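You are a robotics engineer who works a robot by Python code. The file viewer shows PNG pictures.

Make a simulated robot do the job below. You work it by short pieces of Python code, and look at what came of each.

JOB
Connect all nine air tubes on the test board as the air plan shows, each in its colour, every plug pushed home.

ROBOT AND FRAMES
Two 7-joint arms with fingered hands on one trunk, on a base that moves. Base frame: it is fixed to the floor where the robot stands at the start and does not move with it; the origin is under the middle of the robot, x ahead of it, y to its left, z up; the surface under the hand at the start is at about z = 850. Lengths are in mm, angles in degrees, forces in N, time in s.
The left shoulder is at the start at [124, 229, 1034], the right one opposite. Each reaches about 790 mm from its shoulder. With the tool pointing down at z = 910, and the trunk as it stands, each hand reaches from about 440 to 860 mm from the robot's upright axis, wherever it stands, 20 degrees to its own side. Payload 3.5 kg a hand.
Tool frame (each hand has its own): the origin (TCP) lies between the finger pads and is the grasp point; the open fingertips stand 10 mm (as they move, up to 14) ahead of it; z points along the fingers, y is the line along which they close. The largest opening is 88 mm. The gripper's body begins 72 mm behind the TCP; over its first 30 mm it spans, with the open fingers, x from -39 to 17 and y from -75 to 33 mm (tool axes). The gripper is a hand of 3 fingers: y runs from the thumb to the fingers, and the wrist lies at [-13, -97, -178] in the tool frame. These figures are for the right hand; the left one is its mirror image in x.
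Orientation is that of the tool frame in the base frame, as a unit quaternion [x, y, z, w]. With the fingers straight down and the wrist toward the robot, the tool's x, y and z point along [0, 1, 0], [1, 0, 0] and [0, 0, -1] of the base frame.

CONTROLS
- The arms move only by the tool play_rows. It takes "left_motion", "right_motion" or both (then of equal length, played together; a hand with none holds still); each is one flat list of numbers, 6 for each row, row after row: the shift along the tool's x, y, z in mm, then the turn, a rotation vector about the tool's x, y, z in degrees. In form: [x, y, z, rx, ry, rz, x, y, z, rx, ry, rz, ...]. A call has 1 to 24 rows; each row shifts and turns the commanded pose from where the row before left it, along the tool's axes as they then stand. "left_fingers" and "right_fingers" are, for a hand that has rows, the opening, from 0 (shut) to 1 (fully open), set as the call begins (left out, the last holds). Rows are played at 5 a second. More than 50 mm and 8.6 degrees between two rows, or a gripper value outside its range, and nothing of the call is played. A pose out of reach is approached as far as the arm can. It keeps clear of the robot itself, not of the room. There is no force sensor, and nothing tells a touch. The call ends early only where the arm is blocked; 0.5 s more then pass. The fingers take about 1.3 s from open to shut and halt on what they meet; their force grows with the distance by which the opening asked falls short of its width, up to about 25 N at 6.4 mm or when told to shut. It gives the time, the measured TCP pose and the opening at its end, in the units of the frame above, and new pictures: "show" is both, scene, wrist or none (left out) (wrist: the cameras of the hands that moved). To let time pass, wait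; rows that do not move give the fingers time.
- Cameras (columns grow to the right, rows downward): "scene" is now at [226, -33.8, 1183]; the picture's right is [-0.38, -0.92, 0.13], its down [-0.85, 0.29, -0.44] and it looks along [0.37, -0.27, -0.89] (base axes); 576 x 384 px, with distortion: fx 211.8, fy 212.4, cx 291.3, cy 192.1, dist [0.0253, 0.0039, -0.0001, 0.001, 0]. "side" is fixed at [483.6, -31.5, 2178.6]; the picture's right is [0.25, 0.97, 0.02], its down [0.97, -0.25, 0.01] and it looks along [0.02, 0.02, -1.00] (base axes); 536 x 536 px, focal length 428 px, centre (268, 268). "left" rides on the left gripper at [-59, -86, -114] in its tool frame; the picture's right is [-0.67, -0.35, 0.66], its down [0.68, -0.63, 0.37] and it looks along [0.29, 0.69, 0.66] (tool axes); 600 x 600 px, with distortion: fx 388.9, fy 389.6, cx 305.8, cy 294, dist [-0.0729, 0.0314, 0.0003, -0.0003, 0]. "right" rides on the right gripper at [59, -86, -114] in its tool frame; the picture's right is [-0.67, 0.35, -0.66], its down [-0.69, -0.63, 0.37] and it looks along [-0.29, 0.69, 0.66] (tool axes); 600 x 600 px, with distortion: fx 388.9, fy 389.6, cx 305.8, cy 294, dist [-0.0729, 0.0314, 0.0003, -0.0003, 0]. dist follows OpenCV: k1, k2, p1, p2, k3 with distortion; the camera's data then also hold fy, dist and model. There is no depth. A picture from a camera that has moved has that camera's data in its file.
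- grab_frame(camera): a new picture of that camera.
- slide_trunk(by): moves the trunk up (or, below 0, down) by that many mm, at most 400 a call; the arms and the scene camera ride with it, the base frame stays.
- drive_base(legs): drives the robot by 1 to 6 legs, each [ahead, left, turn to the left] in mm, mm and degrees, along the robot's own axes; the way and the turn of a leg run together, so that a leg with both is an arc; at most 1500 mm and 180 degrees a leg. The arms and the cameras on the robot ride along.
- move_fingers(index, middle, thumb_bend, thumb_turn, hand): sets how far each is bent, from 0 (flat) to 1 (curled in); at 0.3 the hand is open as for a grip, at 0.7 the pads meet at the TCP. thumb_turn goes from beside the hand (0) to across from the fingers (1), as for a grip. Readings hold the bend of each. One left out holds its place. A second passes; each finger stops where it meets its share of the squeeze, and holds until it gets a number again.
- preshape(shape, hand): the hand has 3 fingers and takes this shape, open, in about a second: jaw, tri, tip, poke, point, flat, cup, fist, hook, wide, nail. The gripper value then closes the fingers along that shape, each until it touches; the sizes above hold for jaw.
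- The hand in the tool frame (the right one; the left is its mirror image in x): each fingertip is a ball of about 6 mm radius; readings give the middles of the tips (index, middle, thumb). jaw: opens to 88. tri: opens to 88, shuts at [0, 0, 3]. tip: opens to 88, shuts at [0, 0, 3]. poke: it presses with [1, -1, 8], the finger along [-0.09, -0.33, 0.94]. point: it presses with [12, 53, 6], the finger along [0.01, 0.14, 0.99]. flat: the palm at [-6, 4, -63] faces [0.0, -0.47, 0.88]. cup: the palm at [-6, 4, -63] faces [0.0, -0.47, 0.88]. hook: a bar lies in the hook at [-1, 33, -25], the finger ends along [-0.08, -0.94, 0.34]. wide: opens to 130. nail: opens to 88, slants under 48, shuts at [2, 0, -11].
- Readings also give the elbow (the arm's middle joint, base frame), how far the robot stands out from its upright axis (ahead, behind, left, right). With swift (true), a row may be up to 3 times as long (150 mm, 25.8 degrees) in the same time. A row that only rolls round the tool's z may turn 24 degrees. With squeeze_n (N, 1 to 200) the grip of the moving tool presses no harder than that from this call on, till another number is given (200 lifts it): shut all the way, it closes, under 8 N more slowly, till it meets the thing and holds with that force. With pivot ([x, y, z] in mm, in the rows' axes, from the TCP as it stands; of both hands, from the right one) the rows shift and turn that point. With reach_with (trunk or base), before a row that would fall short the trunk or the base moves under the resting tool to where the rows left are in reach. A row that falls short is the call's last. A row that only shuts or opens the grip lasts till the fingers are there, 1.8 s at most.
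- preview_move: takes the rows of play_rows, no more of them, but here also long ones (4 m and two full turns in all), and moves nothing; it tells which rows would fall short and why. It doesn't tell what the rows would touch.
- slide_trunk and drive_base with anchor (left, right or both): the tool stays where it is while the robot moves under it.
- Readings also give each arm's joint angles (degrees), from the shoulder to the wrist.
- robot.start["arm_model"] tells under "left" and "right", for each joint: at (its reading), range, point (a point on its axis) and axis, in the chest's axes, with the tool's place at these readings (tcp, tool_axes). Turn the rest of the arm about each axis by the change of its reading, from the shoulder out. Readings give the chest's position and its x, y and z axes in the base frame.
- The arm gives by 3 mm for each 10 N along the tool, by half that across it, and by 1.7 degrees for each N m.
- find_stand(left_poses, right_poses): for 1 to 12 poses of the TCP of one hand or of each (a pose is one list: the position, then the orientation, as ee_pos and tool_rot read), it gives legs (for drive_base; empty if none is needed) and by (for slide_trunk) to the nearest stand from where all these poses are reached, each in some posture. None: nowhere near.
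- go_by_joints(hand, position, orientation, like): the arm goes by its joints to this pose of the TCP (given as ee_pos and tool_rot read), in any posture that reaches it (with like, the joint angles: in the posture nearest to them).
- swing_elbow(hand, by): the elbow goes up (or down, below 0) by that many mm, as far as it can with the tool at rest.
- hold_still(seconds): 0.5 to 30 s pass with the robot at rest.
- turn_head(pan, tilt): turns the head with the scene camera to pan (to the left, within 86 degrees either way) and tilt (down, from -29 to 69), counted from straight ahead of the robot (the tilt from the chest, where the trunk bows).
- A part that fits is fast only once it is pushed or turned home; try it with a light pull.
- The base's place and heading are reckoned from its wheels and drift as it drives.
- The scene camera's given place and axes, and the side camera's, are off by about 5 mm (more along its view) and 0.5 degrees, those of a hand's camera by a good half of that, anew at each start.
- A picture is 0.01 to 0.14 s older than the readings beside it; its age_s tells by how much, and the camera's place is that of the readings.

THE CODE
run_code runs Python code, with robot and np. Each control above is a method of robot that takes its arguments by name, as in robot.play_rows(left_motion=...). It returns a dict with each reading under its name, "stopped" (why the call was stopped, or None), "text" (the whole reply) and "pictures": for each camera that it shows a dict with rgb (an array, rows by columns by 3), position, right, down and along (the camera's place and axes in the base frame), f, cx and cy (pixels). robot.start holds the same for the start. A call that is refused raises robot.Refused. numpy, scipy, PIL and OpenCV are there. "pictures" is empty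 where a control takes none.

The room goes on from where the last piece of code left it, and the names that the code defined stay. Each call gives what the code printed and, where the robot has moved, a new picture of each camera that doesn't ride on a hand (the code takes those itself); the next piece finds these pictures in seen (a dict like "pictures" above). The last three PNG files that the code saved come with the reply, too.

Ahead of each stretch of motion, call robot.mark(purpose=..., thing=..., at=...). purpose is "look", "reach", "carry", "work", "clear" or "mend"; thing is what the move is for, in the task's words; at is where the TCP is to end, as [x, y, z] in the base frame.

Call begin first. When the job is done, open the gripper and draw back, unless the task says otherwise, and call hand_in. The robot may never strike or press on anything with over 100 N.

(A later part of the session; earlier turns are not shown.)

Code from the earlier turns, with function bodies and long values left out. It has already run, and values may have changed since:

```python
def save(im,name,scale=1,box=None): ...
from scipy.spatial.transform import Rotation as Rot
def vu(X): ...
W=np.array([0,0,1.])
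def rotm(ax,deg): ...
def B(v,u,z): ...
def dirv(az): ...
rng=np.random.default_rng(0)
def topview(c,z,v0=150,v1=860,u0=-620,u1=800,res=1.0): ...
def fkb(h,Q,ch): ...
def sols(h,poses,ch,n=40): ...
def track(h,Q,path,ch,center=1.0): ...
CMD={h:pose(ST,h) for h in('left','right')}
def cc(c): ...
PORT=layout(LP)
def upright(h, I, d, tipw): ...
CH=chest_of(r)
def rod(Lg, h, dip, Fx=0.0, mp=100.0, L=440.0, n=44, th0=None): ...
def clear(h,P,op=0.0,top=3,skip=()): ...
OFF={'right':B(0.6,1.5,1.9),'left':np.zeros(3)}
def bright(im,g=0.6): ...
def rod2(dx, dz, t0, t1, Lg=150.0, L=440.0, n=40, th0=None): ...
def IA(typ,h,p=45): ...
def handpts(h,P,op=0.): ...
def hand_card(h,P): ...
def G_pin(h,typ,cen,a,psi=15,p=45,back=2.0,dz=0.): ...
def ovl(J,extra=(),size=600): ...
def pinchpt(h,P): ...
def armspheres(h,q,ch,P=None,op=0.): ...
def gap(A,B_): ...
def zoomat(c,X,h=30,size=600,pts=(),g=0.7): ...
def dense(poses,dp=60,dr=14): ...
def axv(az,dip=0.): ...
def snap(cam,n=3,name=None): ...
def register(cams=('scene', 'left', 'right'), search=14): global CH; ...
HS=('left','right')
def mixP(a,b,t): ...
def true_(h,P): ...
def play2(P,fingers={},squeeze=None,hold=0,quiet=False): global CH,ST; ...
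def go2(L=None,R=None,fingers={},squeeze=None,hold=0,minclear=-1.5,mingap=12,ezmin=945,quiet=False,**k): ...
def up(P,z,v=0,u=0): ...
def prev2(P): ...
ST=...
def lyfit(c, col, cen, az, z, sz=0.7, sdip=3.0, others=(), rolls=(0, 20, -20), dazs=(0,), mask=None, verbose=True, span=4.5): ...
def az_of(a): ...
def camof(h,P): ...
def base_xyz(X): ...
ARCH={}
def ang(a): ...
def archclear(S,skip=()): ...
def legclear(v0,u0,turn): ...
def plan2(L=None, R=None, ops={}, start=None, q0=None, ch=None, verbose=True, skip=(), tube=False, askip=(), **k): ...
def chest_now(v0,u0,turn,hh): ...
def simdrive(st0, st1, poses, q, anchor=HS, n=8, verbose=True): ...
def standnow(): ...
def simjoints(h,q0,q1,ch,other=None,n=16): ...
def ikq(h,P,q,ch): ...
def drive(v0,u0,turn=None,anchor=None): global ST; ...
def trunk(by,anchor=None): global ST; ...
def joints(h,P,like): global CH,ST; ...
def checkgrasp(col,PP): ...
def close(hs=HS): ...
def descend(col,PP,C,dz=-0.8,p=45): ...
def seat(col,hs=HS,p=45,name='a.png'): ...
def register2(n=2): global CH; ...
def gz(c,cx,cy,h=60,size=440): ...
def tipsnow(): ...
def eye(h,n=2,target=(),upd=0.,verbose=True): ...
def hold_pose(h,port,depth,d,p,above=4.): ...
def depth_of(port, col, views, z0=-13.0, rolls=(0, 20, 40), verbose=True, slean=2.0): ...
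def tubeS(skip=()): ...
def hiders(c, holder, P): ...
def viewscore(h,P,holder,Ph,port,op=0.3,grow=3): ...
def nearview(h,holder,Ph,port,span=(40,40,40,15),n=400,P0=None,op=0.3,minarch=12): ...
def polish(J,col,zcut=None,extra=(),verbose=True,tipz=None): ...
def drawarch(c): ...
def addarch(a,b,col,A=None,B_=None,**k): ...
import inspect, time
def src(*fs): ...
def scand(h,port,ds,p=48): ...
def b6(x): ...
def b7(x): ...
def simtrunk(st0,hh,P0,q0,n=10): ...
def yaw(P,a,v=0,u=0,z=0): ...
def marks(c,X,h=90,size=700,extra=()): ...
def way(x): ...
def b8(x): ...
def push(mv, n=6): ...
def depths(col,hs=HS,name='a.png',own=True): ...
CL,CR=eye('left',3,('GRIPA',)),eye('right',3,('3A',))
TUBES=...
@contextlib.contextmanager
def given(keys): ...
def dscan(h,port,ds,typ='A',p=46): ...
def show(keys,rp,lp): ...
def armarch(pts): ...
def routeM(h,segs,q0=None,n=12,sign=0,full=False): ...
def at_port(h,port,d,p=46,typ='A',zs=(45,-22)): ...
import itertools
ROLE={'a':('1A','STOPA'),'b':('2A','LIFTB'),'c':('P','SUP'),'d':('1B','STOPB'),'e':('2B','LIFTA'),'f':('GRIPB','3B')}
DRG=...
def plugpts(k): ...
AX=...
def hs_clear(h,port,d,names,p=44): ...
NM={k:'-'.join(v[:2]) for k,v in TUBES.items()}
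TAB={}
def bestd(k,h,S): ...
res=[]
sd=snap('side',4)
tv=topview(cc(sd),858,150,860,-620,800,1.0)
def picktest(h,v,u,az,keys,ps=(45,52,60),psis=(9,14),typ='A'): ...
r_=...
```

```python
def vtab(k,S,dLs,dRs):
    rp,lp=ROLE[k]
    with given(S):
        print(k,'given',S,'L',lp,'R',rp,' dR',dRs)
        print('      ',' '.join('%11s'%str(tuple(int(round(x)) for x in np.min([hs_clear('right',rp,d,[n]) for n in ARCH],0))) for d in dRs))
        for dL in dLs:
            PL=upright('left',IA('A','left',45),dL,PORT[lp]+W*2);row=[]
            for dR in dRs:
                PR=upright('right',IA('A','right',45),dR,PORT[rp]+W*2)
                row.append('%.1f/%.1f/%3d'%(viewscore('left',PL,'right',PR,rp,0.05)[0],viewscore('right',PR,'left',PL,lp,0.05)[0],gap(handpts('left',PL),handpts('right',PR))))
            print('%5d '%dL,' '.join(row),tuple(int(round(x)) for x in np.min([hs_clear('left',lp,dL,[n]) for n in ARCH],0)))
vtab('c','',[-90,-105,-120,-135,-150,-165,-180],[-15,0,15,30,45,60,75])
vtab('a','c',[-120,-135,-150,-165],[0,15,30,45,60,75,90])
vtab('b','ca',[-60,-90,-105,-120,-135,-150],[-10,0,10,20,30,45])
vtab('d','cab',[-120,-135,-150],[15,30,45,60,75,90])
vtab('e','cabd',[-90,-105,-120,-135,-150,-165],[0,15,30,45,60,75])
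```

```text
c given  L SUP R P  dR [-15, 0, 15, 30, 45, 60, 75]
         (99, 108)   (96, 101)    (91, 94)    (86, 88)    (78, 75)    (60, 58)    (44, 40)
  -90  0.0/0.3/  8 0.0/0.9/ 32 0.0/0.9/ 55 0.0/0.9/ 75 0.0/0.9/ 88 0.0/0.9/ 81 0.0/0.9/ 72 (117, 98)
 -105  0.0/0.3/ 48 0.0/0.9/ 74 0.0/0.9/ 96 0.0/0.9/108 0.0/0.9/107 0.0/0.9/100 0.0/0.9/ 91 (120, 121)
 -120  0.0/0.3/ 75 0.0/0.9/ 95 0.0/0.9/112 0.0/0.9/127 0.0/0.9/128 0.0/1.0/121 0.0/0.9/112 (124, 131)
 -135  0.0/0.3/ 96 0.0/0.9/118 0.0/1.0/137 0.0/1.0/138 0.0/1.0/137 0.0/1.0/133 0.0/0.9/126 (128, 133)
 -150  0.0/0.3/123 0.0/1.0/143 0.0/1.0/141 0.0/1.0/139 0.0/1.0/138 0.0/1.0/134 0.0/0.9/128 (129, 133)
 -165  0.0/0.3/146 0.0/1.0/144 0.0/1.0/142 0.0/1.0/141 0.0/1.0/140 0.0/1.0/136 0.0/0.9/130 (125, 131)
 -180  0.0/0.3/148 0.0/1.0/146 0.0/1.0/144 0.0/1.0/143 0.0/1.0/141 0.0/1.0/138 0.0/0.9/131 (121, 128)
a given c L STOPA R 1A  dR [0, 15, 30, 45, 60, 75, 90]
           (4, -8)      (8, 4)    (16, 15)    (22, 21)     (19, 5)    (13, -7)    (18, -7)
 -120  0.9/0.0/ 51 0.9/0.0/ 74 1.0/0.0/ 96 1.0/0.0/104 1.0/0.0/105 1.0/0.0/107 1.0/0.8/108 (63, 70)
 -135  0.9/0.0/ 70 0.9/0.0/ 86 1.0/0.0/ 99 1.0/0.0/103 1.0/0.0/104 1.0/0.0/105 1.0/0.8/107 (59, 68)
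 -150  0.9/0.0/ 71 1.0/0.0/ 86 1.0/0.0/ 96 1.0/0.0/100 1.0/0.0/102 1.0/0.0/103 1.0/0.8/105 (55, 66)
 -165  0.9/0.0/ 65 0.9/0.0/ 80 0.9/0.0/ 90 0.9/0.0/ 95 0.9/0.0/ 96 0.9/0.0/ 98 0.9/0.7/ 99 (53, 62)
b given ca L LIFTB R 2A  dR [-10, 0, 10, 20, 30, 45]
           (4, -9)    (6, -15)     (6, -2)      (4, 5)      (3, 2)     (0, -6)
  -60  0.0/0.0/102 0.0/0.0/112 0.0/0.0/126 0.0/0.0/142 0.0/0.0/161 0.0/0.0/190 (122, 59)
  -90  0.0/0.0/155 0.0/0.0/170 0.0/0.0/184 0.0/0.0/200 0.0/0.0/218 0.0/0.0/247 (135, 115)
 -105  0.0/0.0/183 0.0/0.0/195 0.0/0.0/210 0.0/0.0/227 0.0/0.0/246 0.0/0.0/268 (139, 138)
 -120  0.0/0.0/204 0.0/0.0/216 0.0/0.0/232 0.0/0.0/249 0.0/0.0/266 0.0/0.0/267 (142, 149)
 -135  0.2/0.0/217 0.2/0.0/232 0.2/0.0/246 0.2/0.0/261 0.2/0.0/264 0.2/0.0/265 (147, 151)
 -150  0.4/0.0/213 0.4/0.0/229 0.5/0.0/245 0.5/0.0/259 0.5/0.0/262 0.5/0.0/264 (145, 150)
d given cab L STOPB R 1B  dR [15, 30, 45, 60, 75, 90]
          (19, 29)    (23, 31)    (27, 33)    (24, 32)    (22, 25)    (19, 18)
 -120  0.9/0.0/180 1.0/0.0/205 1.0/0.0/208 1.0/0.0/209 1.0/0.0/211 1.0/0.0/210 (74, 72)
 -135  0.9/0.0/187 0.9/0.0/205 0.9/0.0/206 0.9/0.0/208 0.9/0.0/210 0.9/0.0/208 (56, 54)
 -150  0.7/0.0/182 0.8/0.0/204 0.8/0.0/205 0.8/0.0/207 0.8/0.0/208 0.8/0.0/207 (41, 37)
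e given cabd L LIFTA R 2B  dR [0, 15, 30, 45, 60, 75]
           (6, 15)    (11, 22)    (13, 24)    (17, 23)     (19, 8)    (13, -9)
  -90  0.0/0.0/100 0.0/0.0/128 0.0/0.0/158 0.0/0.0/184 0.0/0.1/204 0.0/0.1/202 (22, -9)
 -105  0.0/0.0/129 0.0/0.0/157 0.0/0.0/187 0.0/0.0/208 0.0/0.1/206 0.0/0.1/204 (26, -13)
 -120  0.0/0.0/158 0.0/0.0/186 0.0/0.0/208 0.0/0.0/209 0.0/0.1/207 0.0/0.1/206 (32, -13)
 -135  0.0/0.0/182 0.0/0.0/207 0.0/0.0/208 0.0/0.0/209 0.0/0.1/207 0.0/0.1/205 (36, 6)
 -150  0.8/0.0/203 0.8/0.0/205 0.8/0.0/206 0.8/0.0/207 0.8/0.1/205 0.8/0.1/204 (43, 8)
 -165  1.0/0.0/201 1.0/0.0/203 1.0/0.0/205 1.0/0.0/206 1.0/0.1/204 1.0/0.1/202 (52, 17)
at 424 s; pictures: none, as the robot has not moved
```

```python
from scipy.optimize import minimize as _mn
SHP={}
for th in(70,100,130,155,180):
    # lower plug upright at the origin, upper plug turned by th from the vertical
    R_=440/np.radians(th);x0=np.array([R_*(1-np.cos(np.radians(th)))+18*np.sin(np.radians(th)),18+R_*np.sin(np.radians(th))+18*np.cos(np.radians(th))]);bst=None
    for dx in np.arange(-120,21,15.):
        for dz in np.arange(-10,90,7.):
            X=x0+[dx,dz]
            ex=X[0]-18*np.sin(np.radians(th));ez=X[1]-18-18*np.cos(np.radians(th))
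            if np.hypot(ex,ez)>432: continue
            r_=rod2(X[0],X[1],90,90-th,n=20)
            c=max(abs(r_['M0']),abs(r_['M1']))
            if bst is None or c<bst[0]: bst=(c,X,r_['M0'],r_['M1'],r_['Fx'],r_['Fz'])
    print(th,x0.round(),'->',bst[1].round(),np.round(bst[2:]));SHP[th]=bst[1]
```

```text
70 [254. 363.] -> [254. 353.] [  -2.    7. -143.  -23.]
100 [314. 263.] -> [284. 260.] [  -8.    8. -199.    3.]
130 [332. 155.] -> [287. 152.] [  -9.    8. -241.   68.]
155 [318.  70.] -> [258.  60.] [  -8.    6. -271.  139.]
180 [280.   0.] -> [205. -10.] [  -4.    3. -270.  225.]
at 424 s; pictures: none, as the robot has not moved
```

```python
TY={'left':'A','right':'A'}
HANG=np.array([75.,461.])
def fetchway(F,cen,az,H,a0,dip=-50,p=45,side=None):
    # plug lifted from the table till the tube hangs with its lower plug at H
    top=H+dirv(a0)*HANG[0]+W*HANG[1];w=[]
    for hgt,dp_,f,ps in((22,0,0,7),(100,-20,0,2),(210,-35,0,0),(330,-45,0.05,0),(440,dip,0.3,0)):
        X=cen*(1-f)+top*f;X[2]=cen[2]+hgt
        if side is not None: X=X+side*min(1,hgt/210)*(1-f)
        w.append(G_pin(F,'A',X,axv(az+ang(a0-az)*min(1,hgt/600),dp_),ps,p,2,0))
    return w+[G_pin(F,'A',top,axv(a0,dip),0,p,2,0)]
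def standing(h,X,d,p=45,back=2): return G_pin(h,'A',X,axv(d+180,89.99),0,p,back,0)
def archway(F,H,a0,d0,E,a1,d1,p=(46,45),span=220,ths=((70,205,385),(100,268,268),(130,280,155),(155,258,62))):
    Gh='left' if F=='right' else 'right';w={F:[],Gh:[]}
    for th,x,z in list(ths)+[(180,span,0)]:
        f=(th-40)/140;a=a0+ang(a1-a0)*f;X=H+(E-H)*f;X[2]=H[2]+(E[2]-H[2])*min(1,f*1.3)
        w[Gh].append(standing(Gh,X,d0+ang(d1-d0)*f,p[1]));w[F].append(G_pin(F,'A',X+dirv(a)*x+W*z,axv(a,min(th-90,89.99)),0,p[0],2,0))
    return w
def searchM(build,x0,lo,hi,secs=50,sig=0.2,n=10,sign={},q0={}):
    lo,hi=np.array(lo,float),np.array(hi,float);x0=np.array(x0,float)
    def ev(x,floor_=-1e9):
        w,pen=build(x);lc=min(legclear(*s_[0][:3]) for s_ in next(iter(w.values())))
        if lc<25: return -500+lc,{}
        o={}
        for h in w:
            o[h]=routeM(h,w[h],q0.get(h),n,sign.get(h,0))
            if o[h] is None: return -400,{}
            if min(o[h]['s'],pen)+8<floor_: return -399,{}
        s=[r_['s'] for r_ in o.values()]+[pen];return min(s)+0.2*np.mean(np.minimum(s,40)),o
    best=(*ev(x0),x0);t0=time.time();k=0
    while time.time()-t0<secs:
        k+=1;m=rng.random(len(x0))<0.3;x=np.clip(best[2]+m*rng.normal(0,1,len(x0))*(hi-lo)*sig*rng.choice([0.3,1,1.6]),lo,hi);s,o=ev(x,best[0])
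        if s>best[0]: best=(s,o,x)
    print(k,'tries; score %.0f'%best[0],best[2].round().astype(int).tolist(),'pen',round(build(best[2])[1]),'(mg,ez,card,self,err,q2,q6,arch)')
    for h,r_ in best[1].items(): print('  ',h,r_['det'],r_['Q0'],'->',r_['Q'])
    return best
RED=B(703,-465,858.6);GRED=G_pin('right','A',RED,axv(-80),10,45)
def bc(x):
    u0,t,hh,hv,hu,hz,a0,de,ah,lat,a1=x;SA=(-48,u0,t,hh);H=B(hv,hu,hz)
    E=B(-48,u0,1185)+dirv(t)*ah+dirv(t+90)*lat;w=archway('right',H,a0,a0+de,E,t+a1,t+a1+de)
    gl=standing('left',H,a0+de);pre=(gl[0]-dirv(a0+de)*40+W*20,gl[1])
    pen=min([40]+[archclear(handpts('left',P_,0.1))[0]/1.5+5 for P_ in [pre,gl]+w['left']]+[archclear(handpts('right',P_,0.1))[0]/1.5+5 for P_ in w['right']]+[clear('left',gl,0.3,1)[0][1]/2,archclear((np.array([H+W*z for z in range(-30,200,20)]),np.full(12,8.)))[0]/2])
    return {'right':[(SA,[up(GRED,35),GRED]+fetchway('right',RED,-80,H,a0)+w['right'])],'left':[(SA,[pre,gl]+w['left'])]},pen
best=searchM(bc,[-200,25,230,420,-270,1050,-70,30,430,110,-90],[-260,-5,120,280,-400,980,-110,-10,380,40,-115],[-60,35,300,520,100,1200,-10,50,520,200,-65],secs=110,sig=0.2,n=8)
```

```text
255 tries; score 34 [-135, 18, 175, 432, -152, 1200, -26, -10, 520, 40, -94] pen 40 (mg,ez,card,self,err,q2,q6,arch)
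   right [30, 104, 413, 71, 30, 79, 30, 107] [73, 53, -94, 45, 67, -59, 40] -> [65, 83, -41, 114, 105, -54, 84]
   left [27, 207, 156, 36, 30, 35, 65, 176] [141, 27, -96, 107, -131, 86, -37] -> [110, 66, -94, 102, -73, 30, -133]
at 424 s; pictures: none, as the robot has not moved
```

```python
def bc2(x):
    w,pen=bc(x[:11]);uB,tB,dL,dR=x[11:];SB=(-48,uB,tB,x[2])
    w['left'].append((SB,[standing('left',PORT['SUP']+B(-40,30,200),dL)]+at_port('left','SUP',dL)));w['right'].append((SB,[standing('right',PORT['P']+B(-20,-20,200),dR+20)]+at_port('right','P',dR)))
    return w,pen
lo=[-260,-5,150,280,-420,980,-110,10,380,40,-115,250,-45,-135,10];hi=[-60,35,300,520,100,1200,-10,50,540,200,-65,430,-15,-95,55]
hi1=list(hi);hi1[5]=1060
b1=searchM(bc2,[-150,10,200,450,-320,1040,-50,15,480,110,-90,380,-30,-115,35],lo,hi1,secs=115,sig=0.2,n=8)
```

```text
262 tries; score 15 [-170, 10, 150, 456, -270, 1059, -58, 14, 495, 45, -65, 380, -33, -110, 31] pen 40 (mg,ez,card,self,err,q2,q6,arch)
   right [21, 24, 43, 68, 30, 23, 19, 99] [76, 38, -74, 36, 58, -69, 33] -> [52, 13, -56, 94, 23, -85, 144]
   left [20, 120, 11, 46, 30, 16, 70, 153] [136, 15, -105, 103, -140, 81, -21] -> [84, 50, -101, 68, -96, 4, -104]
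at 424 s; pictures: none, as the robot has not moved
```

```python
b2=searchM(bc2,[-135,18,200,432,-100,1200,-40,10,500,80,-94,380,-30,-115,35],lo,hi,secs=115,sig=0.2,n=8)
```

```text
243 tries; score 25 [-113, 20, 185, 494, -83, 1156, -49, 18, 508, 91, -87, 314, -24, -105, 36] pen 21 (mg,ez,card,self,err,q2,q6,arch)
   right [21, 31, 49, 65, 30, 20, 24, 101] [72, 55, -102, 44, 71, -53, 40] -> [42, 11, -56, 92, 14, -83, 144]
   left [21, 135, 36, 56, 30, 27, 73, 147] [134, 22, -105, 98, -133, 77, -32] -> [85, 37, -118, 58, -100, -9, -82]
at 424 s; pictures: none, as the robot has not moved
```

```python
def routeM(h,segs,q0=None,n=12,sign=0,endq6=True):
    ch=chest_now(*segs[0][0])
    if q0 is None:
        S=[s for s in sols(h,[segs[0][1][0]],ch,n)[0] if s[0][5]*sign>=0]
        if not S: return None
        Q=np.array([s[0] for s in S])
    else: Q=np.atleast_2d(np.array(q0,float))
    Q0=Q.copy();det=[];last=None;ends=[]
    for st_,poses in segs:
        c2=chest_now(*st_)
        if last is not None: Q_=c2[1]@ch[1].T;poses=[(c2[0]+Q_@(last[0]-ch[0]),Q_@last[1])]+poses
        ch=c2;T=track(h,Q,dense(poses),ch);Q=T['Q'];last=poses[-1];H=T['hist'][1:];q2=H[:,:,1].min(0);q6=np.abs(H[:,:,5]).max(0);ends.append(Q)
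        aa=armarch(fkb(h,H.reshape(-1,7),ch)[2]).reshape(H.shape[:2]).min(0)
        det.append(np.array([T['mg'],(T['ez']-925)/2,np.minimum(T['card'],min(hand_card(h,p_) for p_ in poses))/1.2+5,T['self']/1.5+5,30-T['err']*10,(q2+2)*1.6,150-q6,aa/1.5+15,np.full(len(Q),99.)]))
    d=np.min(det,0);d[8]=np.abs(H[-3:,:,5]).min(0)+8;sc=d.min(0);i=int(sc.argmax())
    return dict(s=float(sc[i]),det=d[:,i].round().astype(int).tolist(),Q0=Q0[i].round().astype(int).tolist(),Q=Q[i].round().astype(int).tolist(),ends=[e[i] for e in ends])
x0=b2[2].copy();x0[5]=1175;x0[13]=-122;x0[11]=340;x0[12]=-27
b2=searchM(bc2,x0,lo,hi,secs=170,sig=0.12,n=8)
```

```text
352 tries; score 19 [-144, 26, 228, 493, -127, 1194, -53, 15, 532, 83, -99, 326, -22, -102, 30] pen 37 (mg,ez,card,self,err,q2,q6,arch)
   right [17, 47, 41, 44, 30, 14, 14, 101, 85] [58, 54, -87, 38, 61, -54, 41] -> [35, 7, -54, 83, 4, -77, 147]
   left [17, 131, 14, 78, 30, 18, 79, 144, 18] [122, 18, -95, 90, -140, 72, -43] -> [78, 19, -130, 33, -111, -17, -53]
at 424 s; pictures: none, as the robot has not moved
```

```python
def finalsearch(k,S,x0,lo,hi,secs=35,sign={}):
    rp,lp=ROLE[k]
    def b(x):
        u0,t,hh,dL,dR=x;SB=(-48,u0,t,hh)
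        return {'left':[(SB,at_port('left',lp,dL,zs=(120,45,10,-22)))],'right':[(SB,at_port('right',rp,dR,zs=(120,45,10,-22)))]},40
    with given(S):
        print(k,end=' ');return searchM(b,x0,lo,hi,secs=secs,n=10,sign=sign)
FS={}
FS['c']=finalsearch('c','',[380,-30,230,-115,40],[200,-50,130,-140,10],[450,-10,330,-95,65])
FS['a']=finalsearch('a','c',[380,-30,230,-130,45],[200,-50,130,-160,30],[450,-10,330,-120,50])
FS['b']=finalsearch('b','ca',[380,-30,230,-110,15],[200,-50,130,-140,10],[450,-10,330,-60,25])
FS['d']=finalsearch('d','cab',[380,-30,230,-130,45],[200,-50,130,-150,15],[450,-10,330,-120,80])
FS['e']=finalsearch('e','cabd',[380,-30,230,-135,40],[200,-50,130,-150,15],[450,-10,330,-130,55])
```

```text
c 302 tries; score 22 [342, -25, 205, -107, 20] pen 40 (mg,ez,card,self,err,q2,q6,arch)
   left [17, 130, 27, 129, 30, 48, 136, 149, 17] [103, 38, -130, 64, 47, 10, 135] -> [81, 28, -119, 43, 45, 14, 124]
   right [18, 142, 33, 110, 30, 20, 56, 153, 94] [102, 23, -101, 100, 67, -95, -154] -> [90, 10, -114, 85, 53, -86, -147]
a 316 tries; score 37 [360, -28, 205, -139, 47] pen 40 (mg,ez,card,self,err,q2,q6,arch)
   left [30, 137, 36, 173, 30, 98, 125, 152, 31] [90, 71, -108, 98, -10, 25, 143] -> [69, 59, -100, 83, -1, 25, 121]
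   right [42, 65, 104, 97, 30, 34, 86, 85, 55] [69, 31, -64, 91, 46, -63, 132] -> [51, 20, -59, 76, 25, -47, 121]
b 318 tries; score 32 [432, -24, 261, -109, 25] pen 40 (mg,ez,card,self,err,q2,q6,arch)
   left [26, 145, 34, 144, 30, 67, 125, 163, 26] [87, 56, -121, 75, -122, -15, -63] -> [67, 40, -116, 49, -119, -25, -66]
   right [33, 78, 110, 76, 30, 29, 77, 79, 56] [52, 31, -52, 85, 32, -72, 141] -> [39, 16, -44, 62, 5, -48, 132]
d 324 tries; score 37 [403, -29, 214, -142, 59] pen 40 (mg,ez,card,self,err,q2,q6,arch)
   left [31, 146, 39, 184, 30, 110, 115, 111, 41] [92, 79, -117, 99, -2, 35, 125] -> [65, 67, -103, 84, 1, 34, 110]
   right [48, 80, 121, 120, 30, 54, 105, 99, 38] [66, 43, -65, 96, 57, -45, 108] -> [51, 32, -64, 80, 41, -30, 97]
e 320 tries; score 37 [405, -41, 198, -136, 52] pen 40 (mg,ez,card,self,err,q2,q6,arch)
   left [35, 132, 37, 179, 30, 104, 109, 46, 47] [89, 77, -112, 76, -4, 40, 135] -> [66, 63, -100, 60, 2, 41, 119]
   right [43, 72, 142, 103, 30, 34, 99, 100, 41] [69, 28, -59, 85, 61, -50, 100] -> [57, 20, -62, 70, 48, -33, 88]
at 424 s; pictures: none, as the robot has not moved
```

```python
lo2=list(lo);hi2=list(hi);lo2[2]=hi2[2]=251;x0=b2[2].copy();x0[2]=251;x0[14]=50;hi2[14]=70;x0[11]=345;x0[12]=-27
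b3=searchM(bc2,x0,lo2,hi2,secs=150,sig=0.12,n=8)
```

```text
210 tries; score 14 [-160, 35, 251, 504, -54, 1200, -45, 12, 530, 80, -96, 294, -30, -98, 70] pen 31 (mg,ez,card,self,err,q2,q6,arch)
   right [29, 86, 103, 69, 30, 16, 18, 85, 34] [52, 62, -92, 45, 62, -53, 52] -> [49, 8, -65, 61, 43, -26, 81]
   left [17, 120, 11, 85, 30, 14, 88, 139, 15] [118, 16, -99, 84, -138, 63, -44] -> [55, 40, -78, 55, -136, 7, -84]
at 424 s; pictures: none, as the robot has not moved
```

```python
lo2[2]=hi2[2]=200
x0=np.array([-113,20,200,494,-83,1185,-49,18,508,91,-87,345,-26,-108,45.])
b3=searchM(bc2,x0,lo2,hi2,secs=150,sig=0.1,n=8)
w,_=bc2(b3[2]);SA=w['right'][0][0];SB=w['right'][1][0];print(SA,SB)
for h in HS: print(h,[e.round() for e in b3[1][h]['ends']])
```

```text
178 tries; score 22 [-131, 21, 200, 520, -82, 1164, -46, 20, 503, 51, -93, 317, -28, -108, 42] pen 25 (mg,ez,card,self,err,q2,q6,arch)
   right [26, 42, 57, 63, 30, 18, 26, 102, 77] [72, 52, -110, 41, 74, -50, 42] -> [43, 9, -57, 86, 14, -69, 134]
   left [20, 140, 44, 68, 30, 20, 70, 144, 19] [128, 18, -102, 89, -136, 81, -37] -> [82, 39, -120, 57, -106, -14, -75]
(-48, np.float64(-130.78618824378032), np.float64(21.243419122312535), np.float64(200.0)) (-48, np.float64(316.97580092526294), np.float64(-27.768999243389374), np.float64(200.0))
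left [array([ 119.,   64., -106.,  121., -142.,   47.,  -49.]), array([  82.,   39., -120.,   57., -106.,  -14.,  -75.])]
right [array([ 57.,  79., -38., 116.,  99., -54.,  87.]), array([ 43.,   9., -57.,  86.,  14., -69., 134.])]
at 424 s; pictures: none, as the robot has not moved
```

```python
def carry_pose(P,st_from,st_to):
    # the same pose relative to the robot at another stand (trunk height as a plain lift)
    R_=rotm(W,st_to[2]-st_from[2]);return (B(st_to[0],st_to[1],st_to[3]-st_from[3])+R_@(P[0]-B(st_from[0],st_from[1],0)),R_@P[1])
x=b3[2];H=B(*x[3:6]);H[2]=1175;a0,de=x[6],x[7];gl=standing('left',H,a0+de);wait=(gl[0]-dirv(a0+de)*85+W*45,gl[1])
st0=standnow();P0={h:true_(h,CMD[h]) for h in HS}
Lw=carry_pose(wait,SA,st0);Rw=carry_pose(up(GRED,170,-60,0),SA,st0);print(vu(Lw[0]),vu(Rw[0]))
wl=[up(P0['left'],110,0,25),mixP(up(P0['left'],260,0,40),Lw,0.35),Lw]
wr=[up(P0['right'],40,-10,-70),mixP(up(P0['right'],120,-30,-200),Rw,0.4),Rw]
P,info,q=plan2(wl,wr,ops={'left':0.3,'right':0.3},dp=48,dr=8.4);prev2(P)
P1,q1,c1=simtrunk(st0,200,{h:P[h][-1] for h in HS},q)
P2,q2,c2=simdrive(st0[:3]+(200,),SA,P1,q1,anchor=())
print({h:(vu(P2[h][0]).round(),np.round(q2[h])) for h in HS})
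P3,info3,q3=plan2(None,[up(GRED,38)],start=P2,q0=q2,ch=c2)
```

```text
[ 374.7 -226.6 1275.6] [ 363.6 -689.9 1082.6]
   left {'err': 0.0, 'mg': 4, 'ez': 1168, 'card': 28, 'self': 108, 'clear': ('thumb/plug3A', 57.0, 1), 'q': [67, -12, -25, 98, 48, -151, 160], 'arch': (27, '3A-GRIPA', 1), 'archend': 228}
   right {'err': 0.0, 'mg': 46, 'ez': 1139, 'card': 427, 'self': 173, 'clear': ('index/plugGRIPA', 43.9, 1), 'q': [74, 77, -87, 81, 71, -81, 52], 'arch': (43, '3A-GRIPA', 1), 'archend': 422}
   {'gap': (173, 0), 'rows': 16}
every row is in reach
   trunk (mg,card,arch,err) {'left': [4, 313, 196, 0], 'right': [61, 722, 416, 0]}
   drive (mg,card,arch,clear,err) {'left': [4, 266, 109, 286, 0], 'right': [62, 663, 165, 168, 0]} leg 39
{'left': (array([ 442.,  -44., 1224.]), array([  66.,  -19.,  -20.,   98.,   34., -146.,  148.])), 'right': (array([ 643., -461., 1031.]), array([ 67.,  78., -74.,  82.,  69., -85.,  50.]))}
   right {'err': 0.0, 'mg': 40, 'ez': 1157, 'card': 663, 'self': 239, 'clear': ('index/table', 35.6, 5), 'q': [61, 53, -75, 42, 56, -61, 36], 'arch': (150, '4A-TUCKB', 5), 'archend': 150}
   {'gap': (223, 5), 'rows': 5}
at 424 s; pictures: scene, side
```

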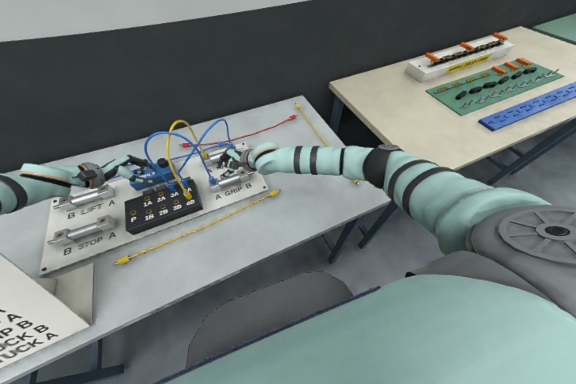

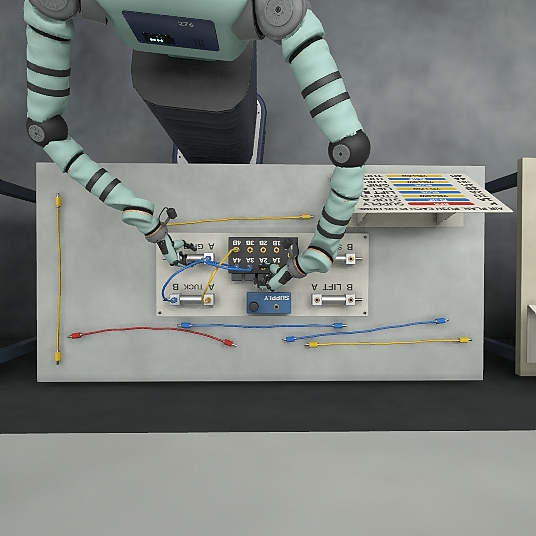

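```python
x=b3[2].copy();x[5]=1175;w,_=bc2(x)
for sg in(1,-1): r_=routeM('left',w['left'],None,60,sg);print(sg,r_ and (r_['det'],r_['Q0'],[e.round().tolist() for e in r_['ends']]))
cA=chest_now(*SA)
for qq in([128,18,-102,89,44,-81,143],[128,18,-102,89,-136,81,-37]):
    qt=ikq('left',wait,qq,cA);t_,R_,pts,_=fkb('left',qt[None],cA);print(qt.round(),np.linalg.norm(t_[0]-wait[0]).round(1),'elbow',vu(pts[0,3]).round(),'wrist',vu(pts[0,5]).round())
    print(routeM('left',[(SA,[wait]+w['left'][0][1]),w['left'][1]],qt)['det'])
```

```text
1 ([20, 140, 44, 68, 30, 21, 69, 150, 19], [128, 19, -101, 88, -135, 82, -39], [[118.0, 64.0, -105.0, 121.0, -142.0, 47.0, -50.0], [82.0, 39.0, -120.0, 57.0, -106.0, -14.0, -75.0]])
-1 ([7, 51, -28, 72, 30, -22, 17, 141, 63], [70, -15, -25, 87, 32, -133, 150], [[51.0, 9.0, -7.0, 119.0, 69.0, -131.0, 118.0], [43.0, 15.0, -1.0, 56.0, 65.0, -55.0, 33.0]])
[  71.   -9.  -28.   99.   56. -155.  168.] 0.0 elbow [ 184.   91. 1124.] wrist [ 278.  -72. 1340.]
[10, 52, -31, 76, 30, -17, -2, 140, 62]
[ 133.   27. -101.  100. -134.   84.  -37.] 0.0 elbow [ 137.  154. 1447.] wrist [ 278.  -72. 1340.]
[20, 140, 44, 58, 30, 21, 67, 150, 19]
at 424 s; pictures: none, as the robot has not moved
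```

```python
wl=[up(P0['left'],90,0,15),up(P0['left'],200,-15,15),up(P0['left'],270,-40,0)]
P,info,q=plan2(wl,wr,ops={'left':0.3,'right':0.3},dp=48,dr=8.4);ok=prev2(P)
qt=ikq('left',Lw,[133,27,-101,100,-134,84,-37],CH);print(qt.round())
simjoints('left',q['left'],qt,CH,armspheres('right',q['right'],CH,Rw,0.3))
P1,q1,c1=simtrunk(st0,200,{'left':Lw,'right':Rw},{'left':qt,'right':q['right']})
P2,q2,c2=simdrive(st0[:3]+(200,),SA,P1,q1,anchor=())
print({h:(vu(P2[h][0]).round(),np.round(q2[h])) for h in HS})
```

```text
left {'err': 0.0, 'mg': 20, 'ez': 1263, 'card': 29, 'self': 239, 'clear': ('thumb/plug3A', 56.1, 1), 'q': [111, 76, -119, 84, -18, 45, 152], 'arch': (25, '3A-GRIPA', 1), 'archend': 132}
   right {'err': 0.0, 'mg': 46, 'ez': 1140, 'card': 427, 'self': 175, 'clear': ('index/plugGRIPA', 47.3, 1), 'q': [74, 77, -87, 81, 71, -81, 52], 'arch': (46, '3A-GRIPA', 1), 'archend': 422}
   {'gap': (173, 0), 'rows': 16}
every row is in reach
[ 131.   27. -101.  100. -134.   83.  -37.]
   joints: arch,clear,card,self,gap,ez,wall [91, 258, 208, 89, 238, 1422, 345] tcp [[468, 96, 1236], [438, 44, 1207], [439, 2, 1205], [443, -63, 1228], [422, -146, 1256], [375, -227, 1276]]
   trunk (mg,card,arch,err) {'left': [31, 372, 196, 0], 'right': [61, 722, 416, 0]}
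   drive (mg,card,arch,clear,err) {'left': [34, 333, 109, 286, 0], 'right': [62, 663, 165, 168, 0]} leg 39
{'left': (array([ 442.,  -44., 1224.]), array([ 136.,   26., -105.,  100., -130.,   80.,  -34.])), 'right': (array([ 643., -461., 1031.]), array([ 67.,  78., -74.,  82.,  69., -85.,  50.]))}
at 424 s; pictures: scene, side
```

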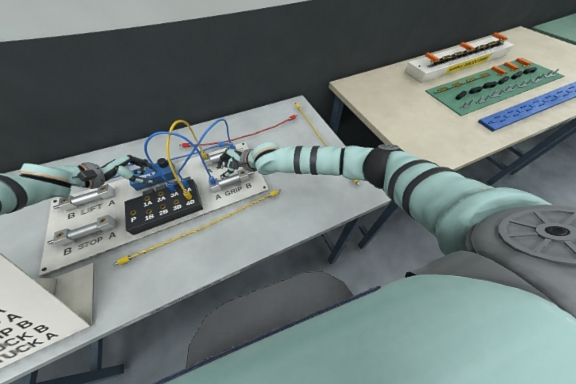

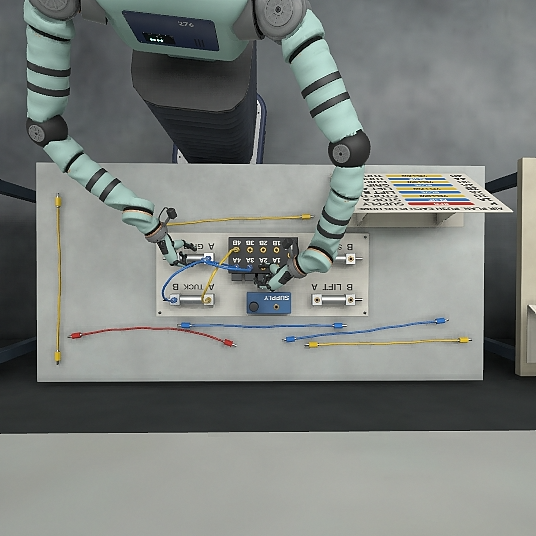

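```python
save(np.hstack([zoomat(CL,PORT['GRIPA']+W*10,30,500),zoomat(CR,PORT['3A']+W*10,30,500)]),'a.png')
robot.mark(purpose="reach",thing="red tube",at=base_xyz(up(GRED,38)[0]))
play2(P)
joints('left',Lw,qt)
trunk(200-standnow()[3]);drive(*SA[:3])
print({h:(vu(CMD[h][0]).round(),np.round(ST[h+'_joint angles'])) for h in HS},standnow())
register2()
P3,info3,q3=plan2(None,[up(GRED,38)]);prev2(P3)
```

```text
left vu [ 466.1   93.8 1236.4] meas-cmd(vu) [-3.9 -2.4  4.2] rot [-0.3  0.2  0.3] w 28.0 q [ 117   75 -128   85   -9   43  146] elbow [ 160.3  335.3 1439.3] t 427.8 stopped: None
right vu [ 362.3 -691.4 1079.2] meas-cmd(vu) [-2.3 -1.2  3.2] rot [-0.2  0.2 -0.2] w 28.5 q [ 82  78 -98  83  73 -77  54] elbow [  54.7 -586.4 1339. ] t 427.8 stopped: None
left vu [ 378.  -226.  1271.8] meas-cmd(vu) [ 1.1  0.6 -0.2] rot [ 0.2  0.2 -0.2] w 27.9 q [ 132   28 -102  101 -133   82  -36] elbow [ 189.2   82.9 1501.1] t 431.3 stopped: None
[-305.0, 150.0] [-122.8, -53.2, 1227.9] None | time_s: 432.5
leg [ 46. -57.  27.] now (array([ -46.2, -131.7]), np.float64(21.44412338731708)) None | time_s: 434.7
{'left': (array([ 446.,  -42., 1216.]), array([ 136.,   28., -103.,  103., -132.,   82.,  -34.])), 'right': (array([ 642., -465., 1021.]), array([ 61.,  79., -64.,  86.,  68., -90.,  50.]))} (np.float64(-46.2), np.float64(-131.7), np.float64(21.44412338731708), 199.0)
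too few ports 3
   right {'err': 0.0, 'mg': 45, 'ez': 1149, 'card': 667, 'self': 244, 'clear': ('index/table', 35.6, 5), 'q': [58, 55, -68, 47, 53, -66, 38], 'arch': (150, '4A-TUCKB', 5), 'archend': 150}
   {'gap': (232, 5), 'rows': 5}
every row is in reach
at 435 s; pictures: scene, side, a.png
```

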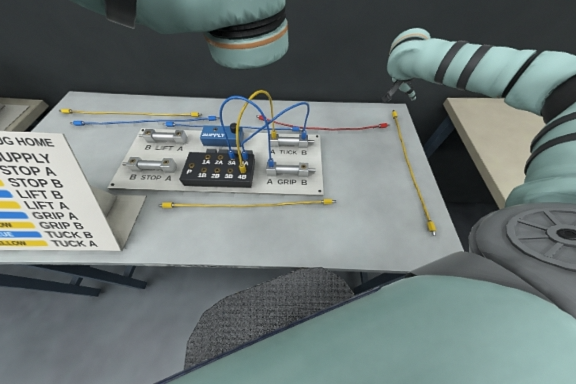

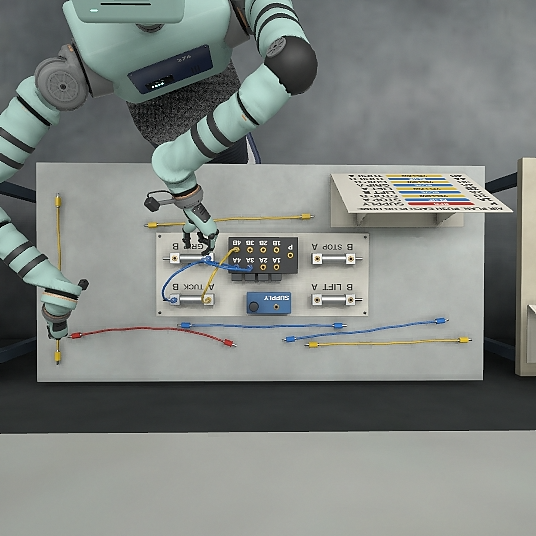

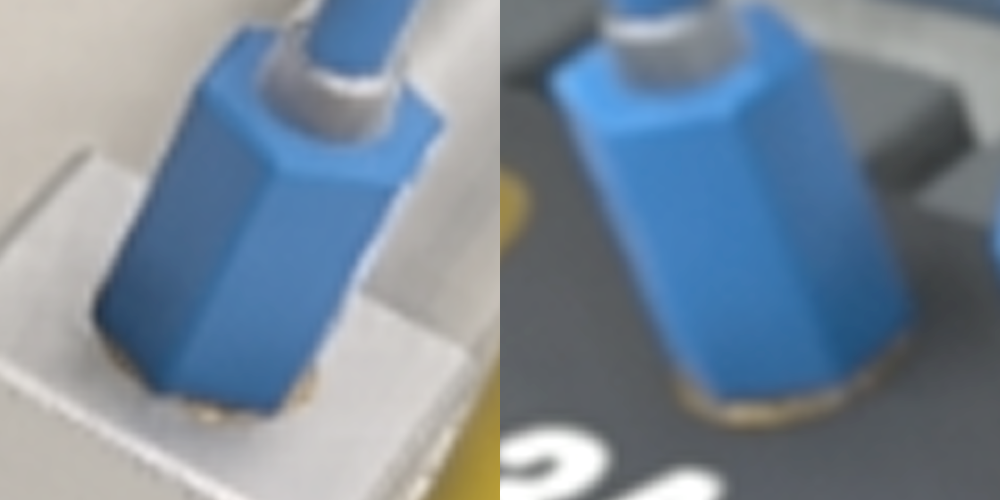

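```python
register(cams=('scene',))
robot.mark(purpose="reach",thing="right plug of the red tube",at=base_xyz(up(GRED,38)[0]))
go2(None,[up(GRED,38)],dp=45)
C={'right':eye('right',3)}
PP={'right':lyfit(C['right'],'r',RED,-80,858.6,mask='own',span=9)}
save(np.hstack([bright(C['right']['rgb']),ovl(PP['right'])]),'a.png')
```

```text
drift [0. 0.] turn 0.00 {'scene': 0} med 0.00
right vu [ 702.3 -459.6  898.9] meas-cmd(vu) [-1.3  1.8  6.9] rot [-0.1 -0.  -0.3] w 28.5 q [ 58  56 -68  50  53 -67  39] elbow [ 350.6 -450.4 1152.2] t 436.9 stopped: None
right fix by  true-cmd [-2.4  0.9  8. ]
plug [ 701.3 -462.3  858.5] az -81.6 dip -0.7 corner 0 support [0.89, 0.82, 0.9] med 0.18
at 437 s; pictures: scene, side, a.png
```

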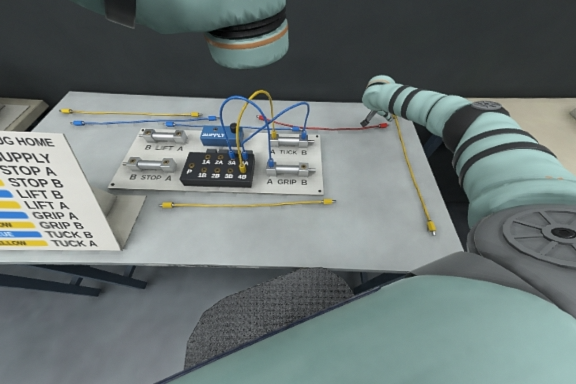

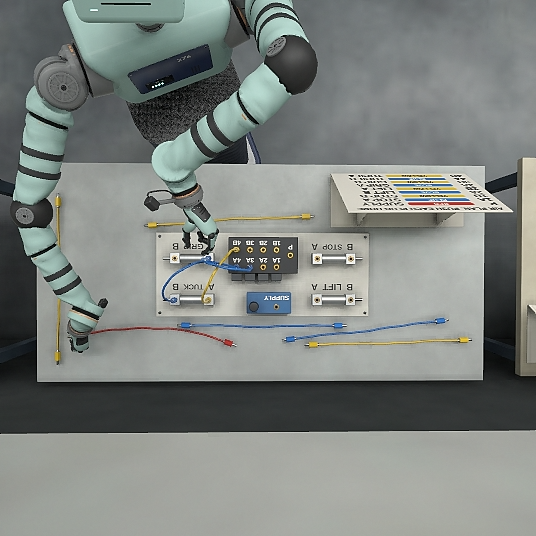

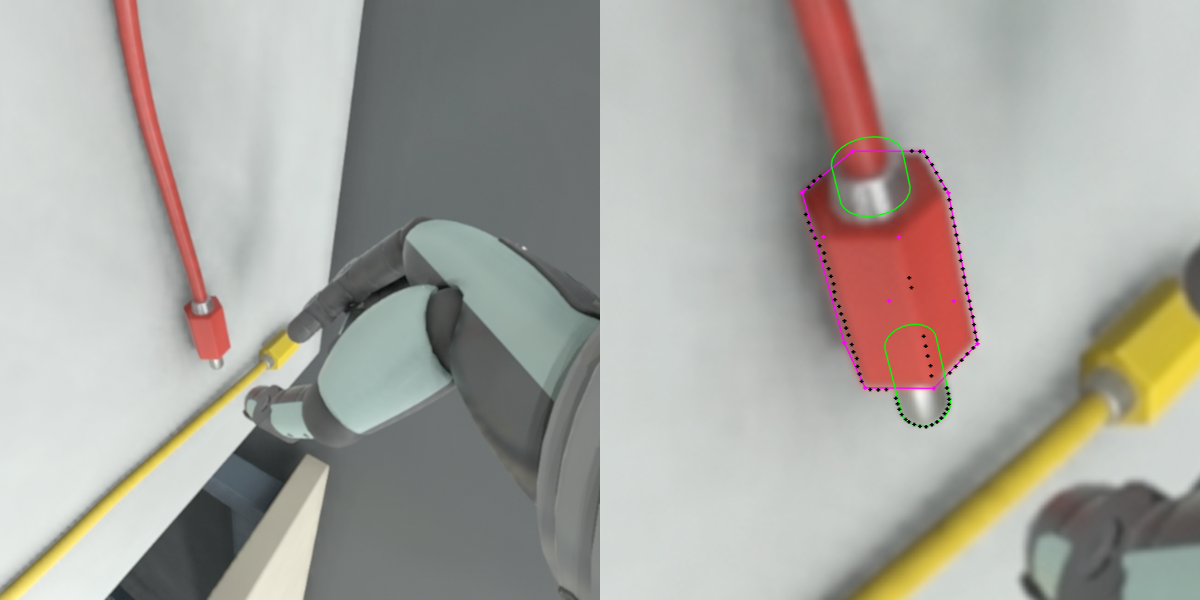

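```python
robot.mark(purpose="reach",thing="right plug of the red tube",at=base_xyz(PP['right']['cw']))
G=descend('r',PP,C)
E=checkgrasp('r',PP)
```

```text
right psi 9 [('index/table', -3.0), ('thumb/table', 3.8)]
right vu [ 701.9 -457.4  861.2] meas-cmd(vu) [-1.8  2.1  9.6] rot [-0.2 -0.2 -0. ] w 28.5 q [ 57  49 -68  38  48 -60  39] elbow [ 351.9 -419.7 1125.8] t 438.2 stopped: None
right plug-pinch (along,left,up) [ 1.3 -1.9 -1.1] sup 0.85 tip z [858.1 864.1] true-cmd [-1.   2.  11.3]
at 438 s; pictures: scene, side, a.png
```

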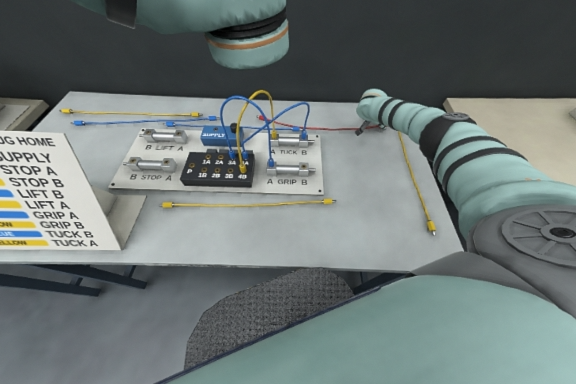

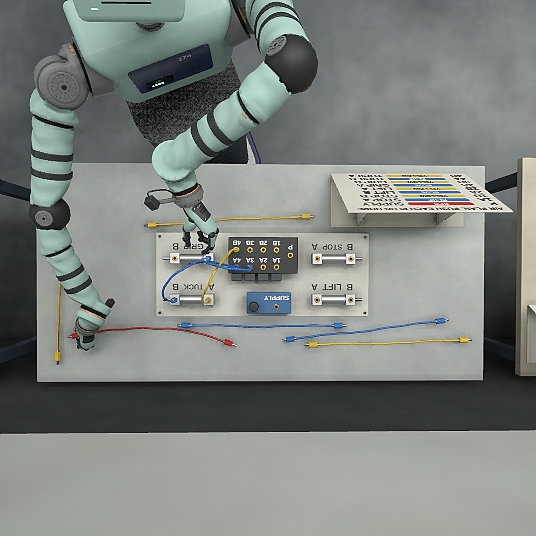

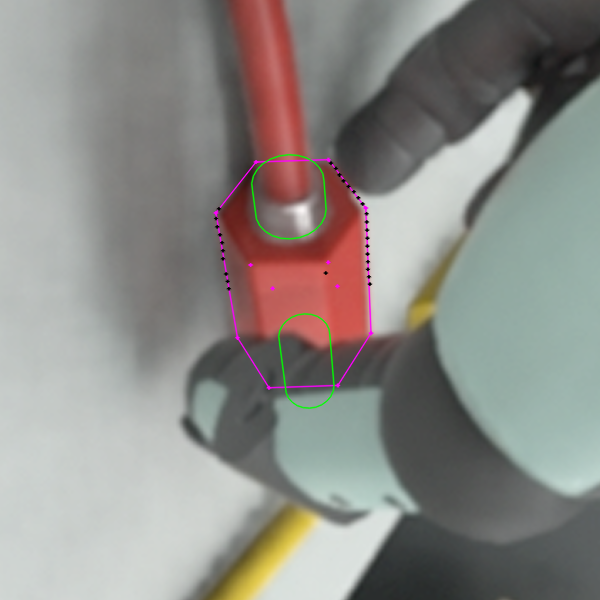

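```python
print(close(('right',)))
Is=seat('r',('right',))
OFF['right']=B(-1.5,1.5,7.0)
cen=pinchpt('right',true_('right',CMD['right']))+2*PP['right']['a'];print(vu(cen))
x=b3[2];H=B(x[3],x[4],1175);a0,de=x[6],x[7]
wr=fetchway('right',cen,az_of(PP['right']['a']),H,a0)
print([vu(pinchpt('right',p_)).round().tolist() for p_ in wr])
P,info,q=plan2(None,wr,dp=36,dr=7.5);prev2(P)
def hangline(P,h='right'):
    # where the hanging tube would be along the way
    o=[]
    for p_ in P[h][1:]:
        a=p_[1]@IA('A',h,45)['a'];X=pinchpt(h,p_);dip=np.degrees(np.arcsin(-a[2]));r_=rod(150,X[2]-858,dip,n=22);pts=X-np.outer(r_['x'],dirv(az_of(a)))+np.outer(r_['z']-(X[2]-858),W)
        pts=np.vstack([pts,pts[-1]+(pts[-1]-pts[-2])*2.2]);S=(pts,np.full(len(pts),5.));o.append((vu(pts[-1]).round().astype(int).tolist(),round(archclear(S)[0]),round(gap(S,handpts('left' if h=='right' else 'right',true_('left' if h=='right' else 'right',CMD['left' if h=='right' else 'right']),0.3)))))
    return o
for i,o in enumerate(hangline(P)): print(i+1,vu(pinchpt('right',P['right'][i+1])).round(),o)
```

```text
right tips [[-0.1, 10.9, 2.9], [0.1, -10.8, 2.9]] apart 21.7 w 14.1
True
right pads off their flats (deg) [17. 14.] along [-1.1 -1.8] pitch 46 sup 0.89
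[ 702.  -461.8  856.5]
[[702.0, -460.0, 878.0], [702.0, -460.0, 956.0], [701.0, -460.0, 1065.0], [695.0, -444.0, 1185.0], [662.0, -363.0, 1295.0], [571.0, -135.0, 1634.0]]
   right {'err': 0.0, 'mg': 39, 'ez': 1134, 'card': 557, 'self': 113, 'clear': ('index/table', 14.9, 1), 'q': [126, 40, -57, 57, 52, -105, -9], 'arch': (116, '4A-TUCKB', 4), 'archend': 376}
   {'gap': (55, 19), 'rows': 27}
every row is in reach
1 [ 702. -460.  874.] ([619, 34, 857], 73, 388)
2 [ 702. -460.  904.] ([603, 27, 857], 66, 382)
3 [ 702. -460.  930.] ([591, 19, 857], 63, 377)
4 [ 702. -460.  961.] ([579, 6, 857], 60, 372)
5 [ 702. -460.  996.] ([566, -12, 858], 61, 367)
6 [ 702. -460. 1031.] ([556, -34, 858], 60, 363)
7 [ 701. -459. 1066.] ([547, -56, 856], 58, 363)
8 [ 700. -456. 1101.] ([539, -76, 852], 56, 368)
9 [ 698. -451. 1135.] ([533, -98, 846], 56, 375)
10 [ 695. -444. 1169.] ([530, -121, 840], 59, 379)
11 [ 689. -431. 1201.] ([529, -142, 834], 64, 373)
12 [ 682. -412. 1229.] ([532, -159, 828], 67, 352)
13 [ 674. -392. 1256.] ([542, -184, 822], 73, 330)
14 [ 666. -372. 1284.] ([571, -229, 816], 93, 311)
15 [ 658. -353. 1311.] ([615, -290, 824], 131, 301)
16 [ 650. -334. 1339.] ([606, -272, 852], 111, 278)
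17 [ 643. -314. 1367.] ([598, -254, 880], 91, 255)
18 [ 635. -296. 1395.] ([590, -236, 908], 71, 233)
19 [ 628. -277. 1424.] ([581, -218, 936], 52, 212)
20 [ 620. -258. 1452.] ([573, -199, 964], 32, 191)
21 [ 613. -239. 1480.] ([564, -181, 992], 14, 171)
22 [ 605. -220. 1508.] ([556, -163, 1020], 4, 151)
23 [ 598. -201. 1536.] ([548, -144, 1048], 6, 132)
24 [ 590. -182. 1564.] ([539, -126, 1076], 12, 114)
25 [ 582. -163. 1592.] ([531, -108, 1105], 29, 97)
26 [ 575. -144. 1620.] ([523, -90, 1133], 55, 82)
27 [ 571. -135. 1634.] ([519, -81, 1147], 60, 75)
at 440 s; pictures: scene, side, a.png
```

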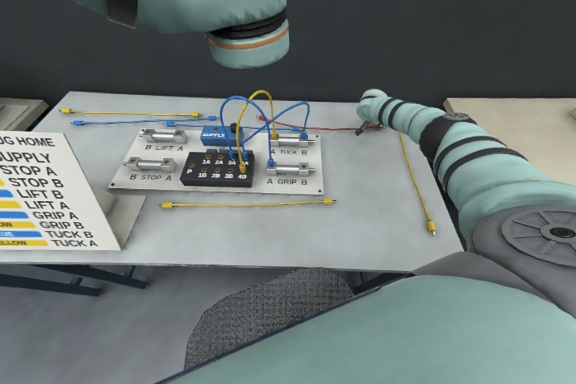

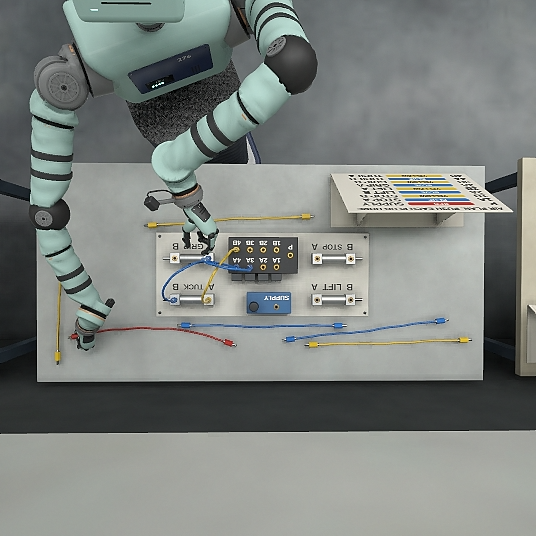

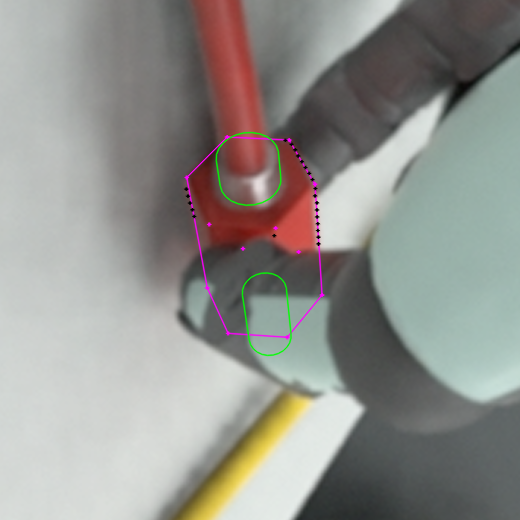

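```python
def shaped(P,wts=(0.7,1,1,1,1,0.7)):
    # averaging over one period of the hanging tube keeps it from swinging
    wts=np.array(wts)/np.sum(wts);n=len(wts);out={}
    for h,pp in P.items():
        q=[pp[0]]*(n-1)+list(pp)+[pp[-1]]*(n-1);o=[]
        for i in range(len(q)-n+1):
            s=q[i:i+n];o.append((sum(w_*x[0] for w_,x in zip(wts,s)),Rot.from_matrix([x[1] for x in s]).mean(wts).as_matrix()))
        out[h]=o
    return out
def GP(h,v,u,z,az,dip,psi=0,p=45): return G_pin(h,'A',B(v,u,z),axv(az,dip),psi,p,2,0)
top=vu(H+dirv(a0)*HANG[0]+W*HANG[1])
wr=[GP('right',703,-462,880,-83,0,7),GP('right',708,-462,960,-88,-20,2),GP('right',712,-462,1070,-92,-35),GP('right',712,-460,1200,-92,-45),GP('right',700,-450,1340,-88,-50),GP('right',630,-390,1590,-62,-50),GP('right',*top,a0,-50)]
P,info,q=plan2(None,wr,dp=46,dr=8);P=shaped(P);prev2(P);print(len(P['right']))
for i,o in enumerate(hangline(P)):
    if i%2: print(i+1,vu(pinchpt('right',P['right'][i+1])).round(),o)
```

```text
right {'err': 0.0, 'mg': 40, 'ez': 1135, 'card': 600, 'self': 113, 'clear': ('index/table', 19.9, 1), 'q': [126, 39, -56, 57, 52, -105, -9], 'arch': (95, '4A-TUCKB', 5), 'archend': 376}
   {'gap': (102, 24), 'rows': 24}
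every row is in reach
30
2 [ 702. -460.  868.] ([634, 37, 857], 81, 395)
4 [ 704. -460.  903.] ([652, 35, 857], 91, 402)
6 [ 707. -460.  967.] ([684, 19, 857], 111, 417)
8 [ 710. -460. 1049.] ([711, -18, 857], 130, 431)
10 [ 710. -459. 1137.] ([720, -69, 845], 132, 439)
12 [ 707. -455. 1227.] ([710, -158, 828], 134, 416)
14 [ 697. -447. 1314.] ([693, -368, 828], 231, 406)
16 [ 680. -432. 1400.] ([668, -357, 913], 209, 375)
18 [ 658. -409. 1483.] ([636, -337, 995], 179, 336)
20 [ 634. -368. 1551.] ([602, -300, 1063], 140, 283)
22 [ 611. -302. 1595.] ([571, -239, 1108], 92, 214)
24 [ 591. -223. 1618.] ([544, -164, 1131], 55, 140)
26 [ 578. -165. 1629.] ([527, -109, 1142], 58, 93)
28 [ 572. -138. 1634.] ([519, -83, 1146], 61, 76)
at 440 s; pictures: scene, side
```

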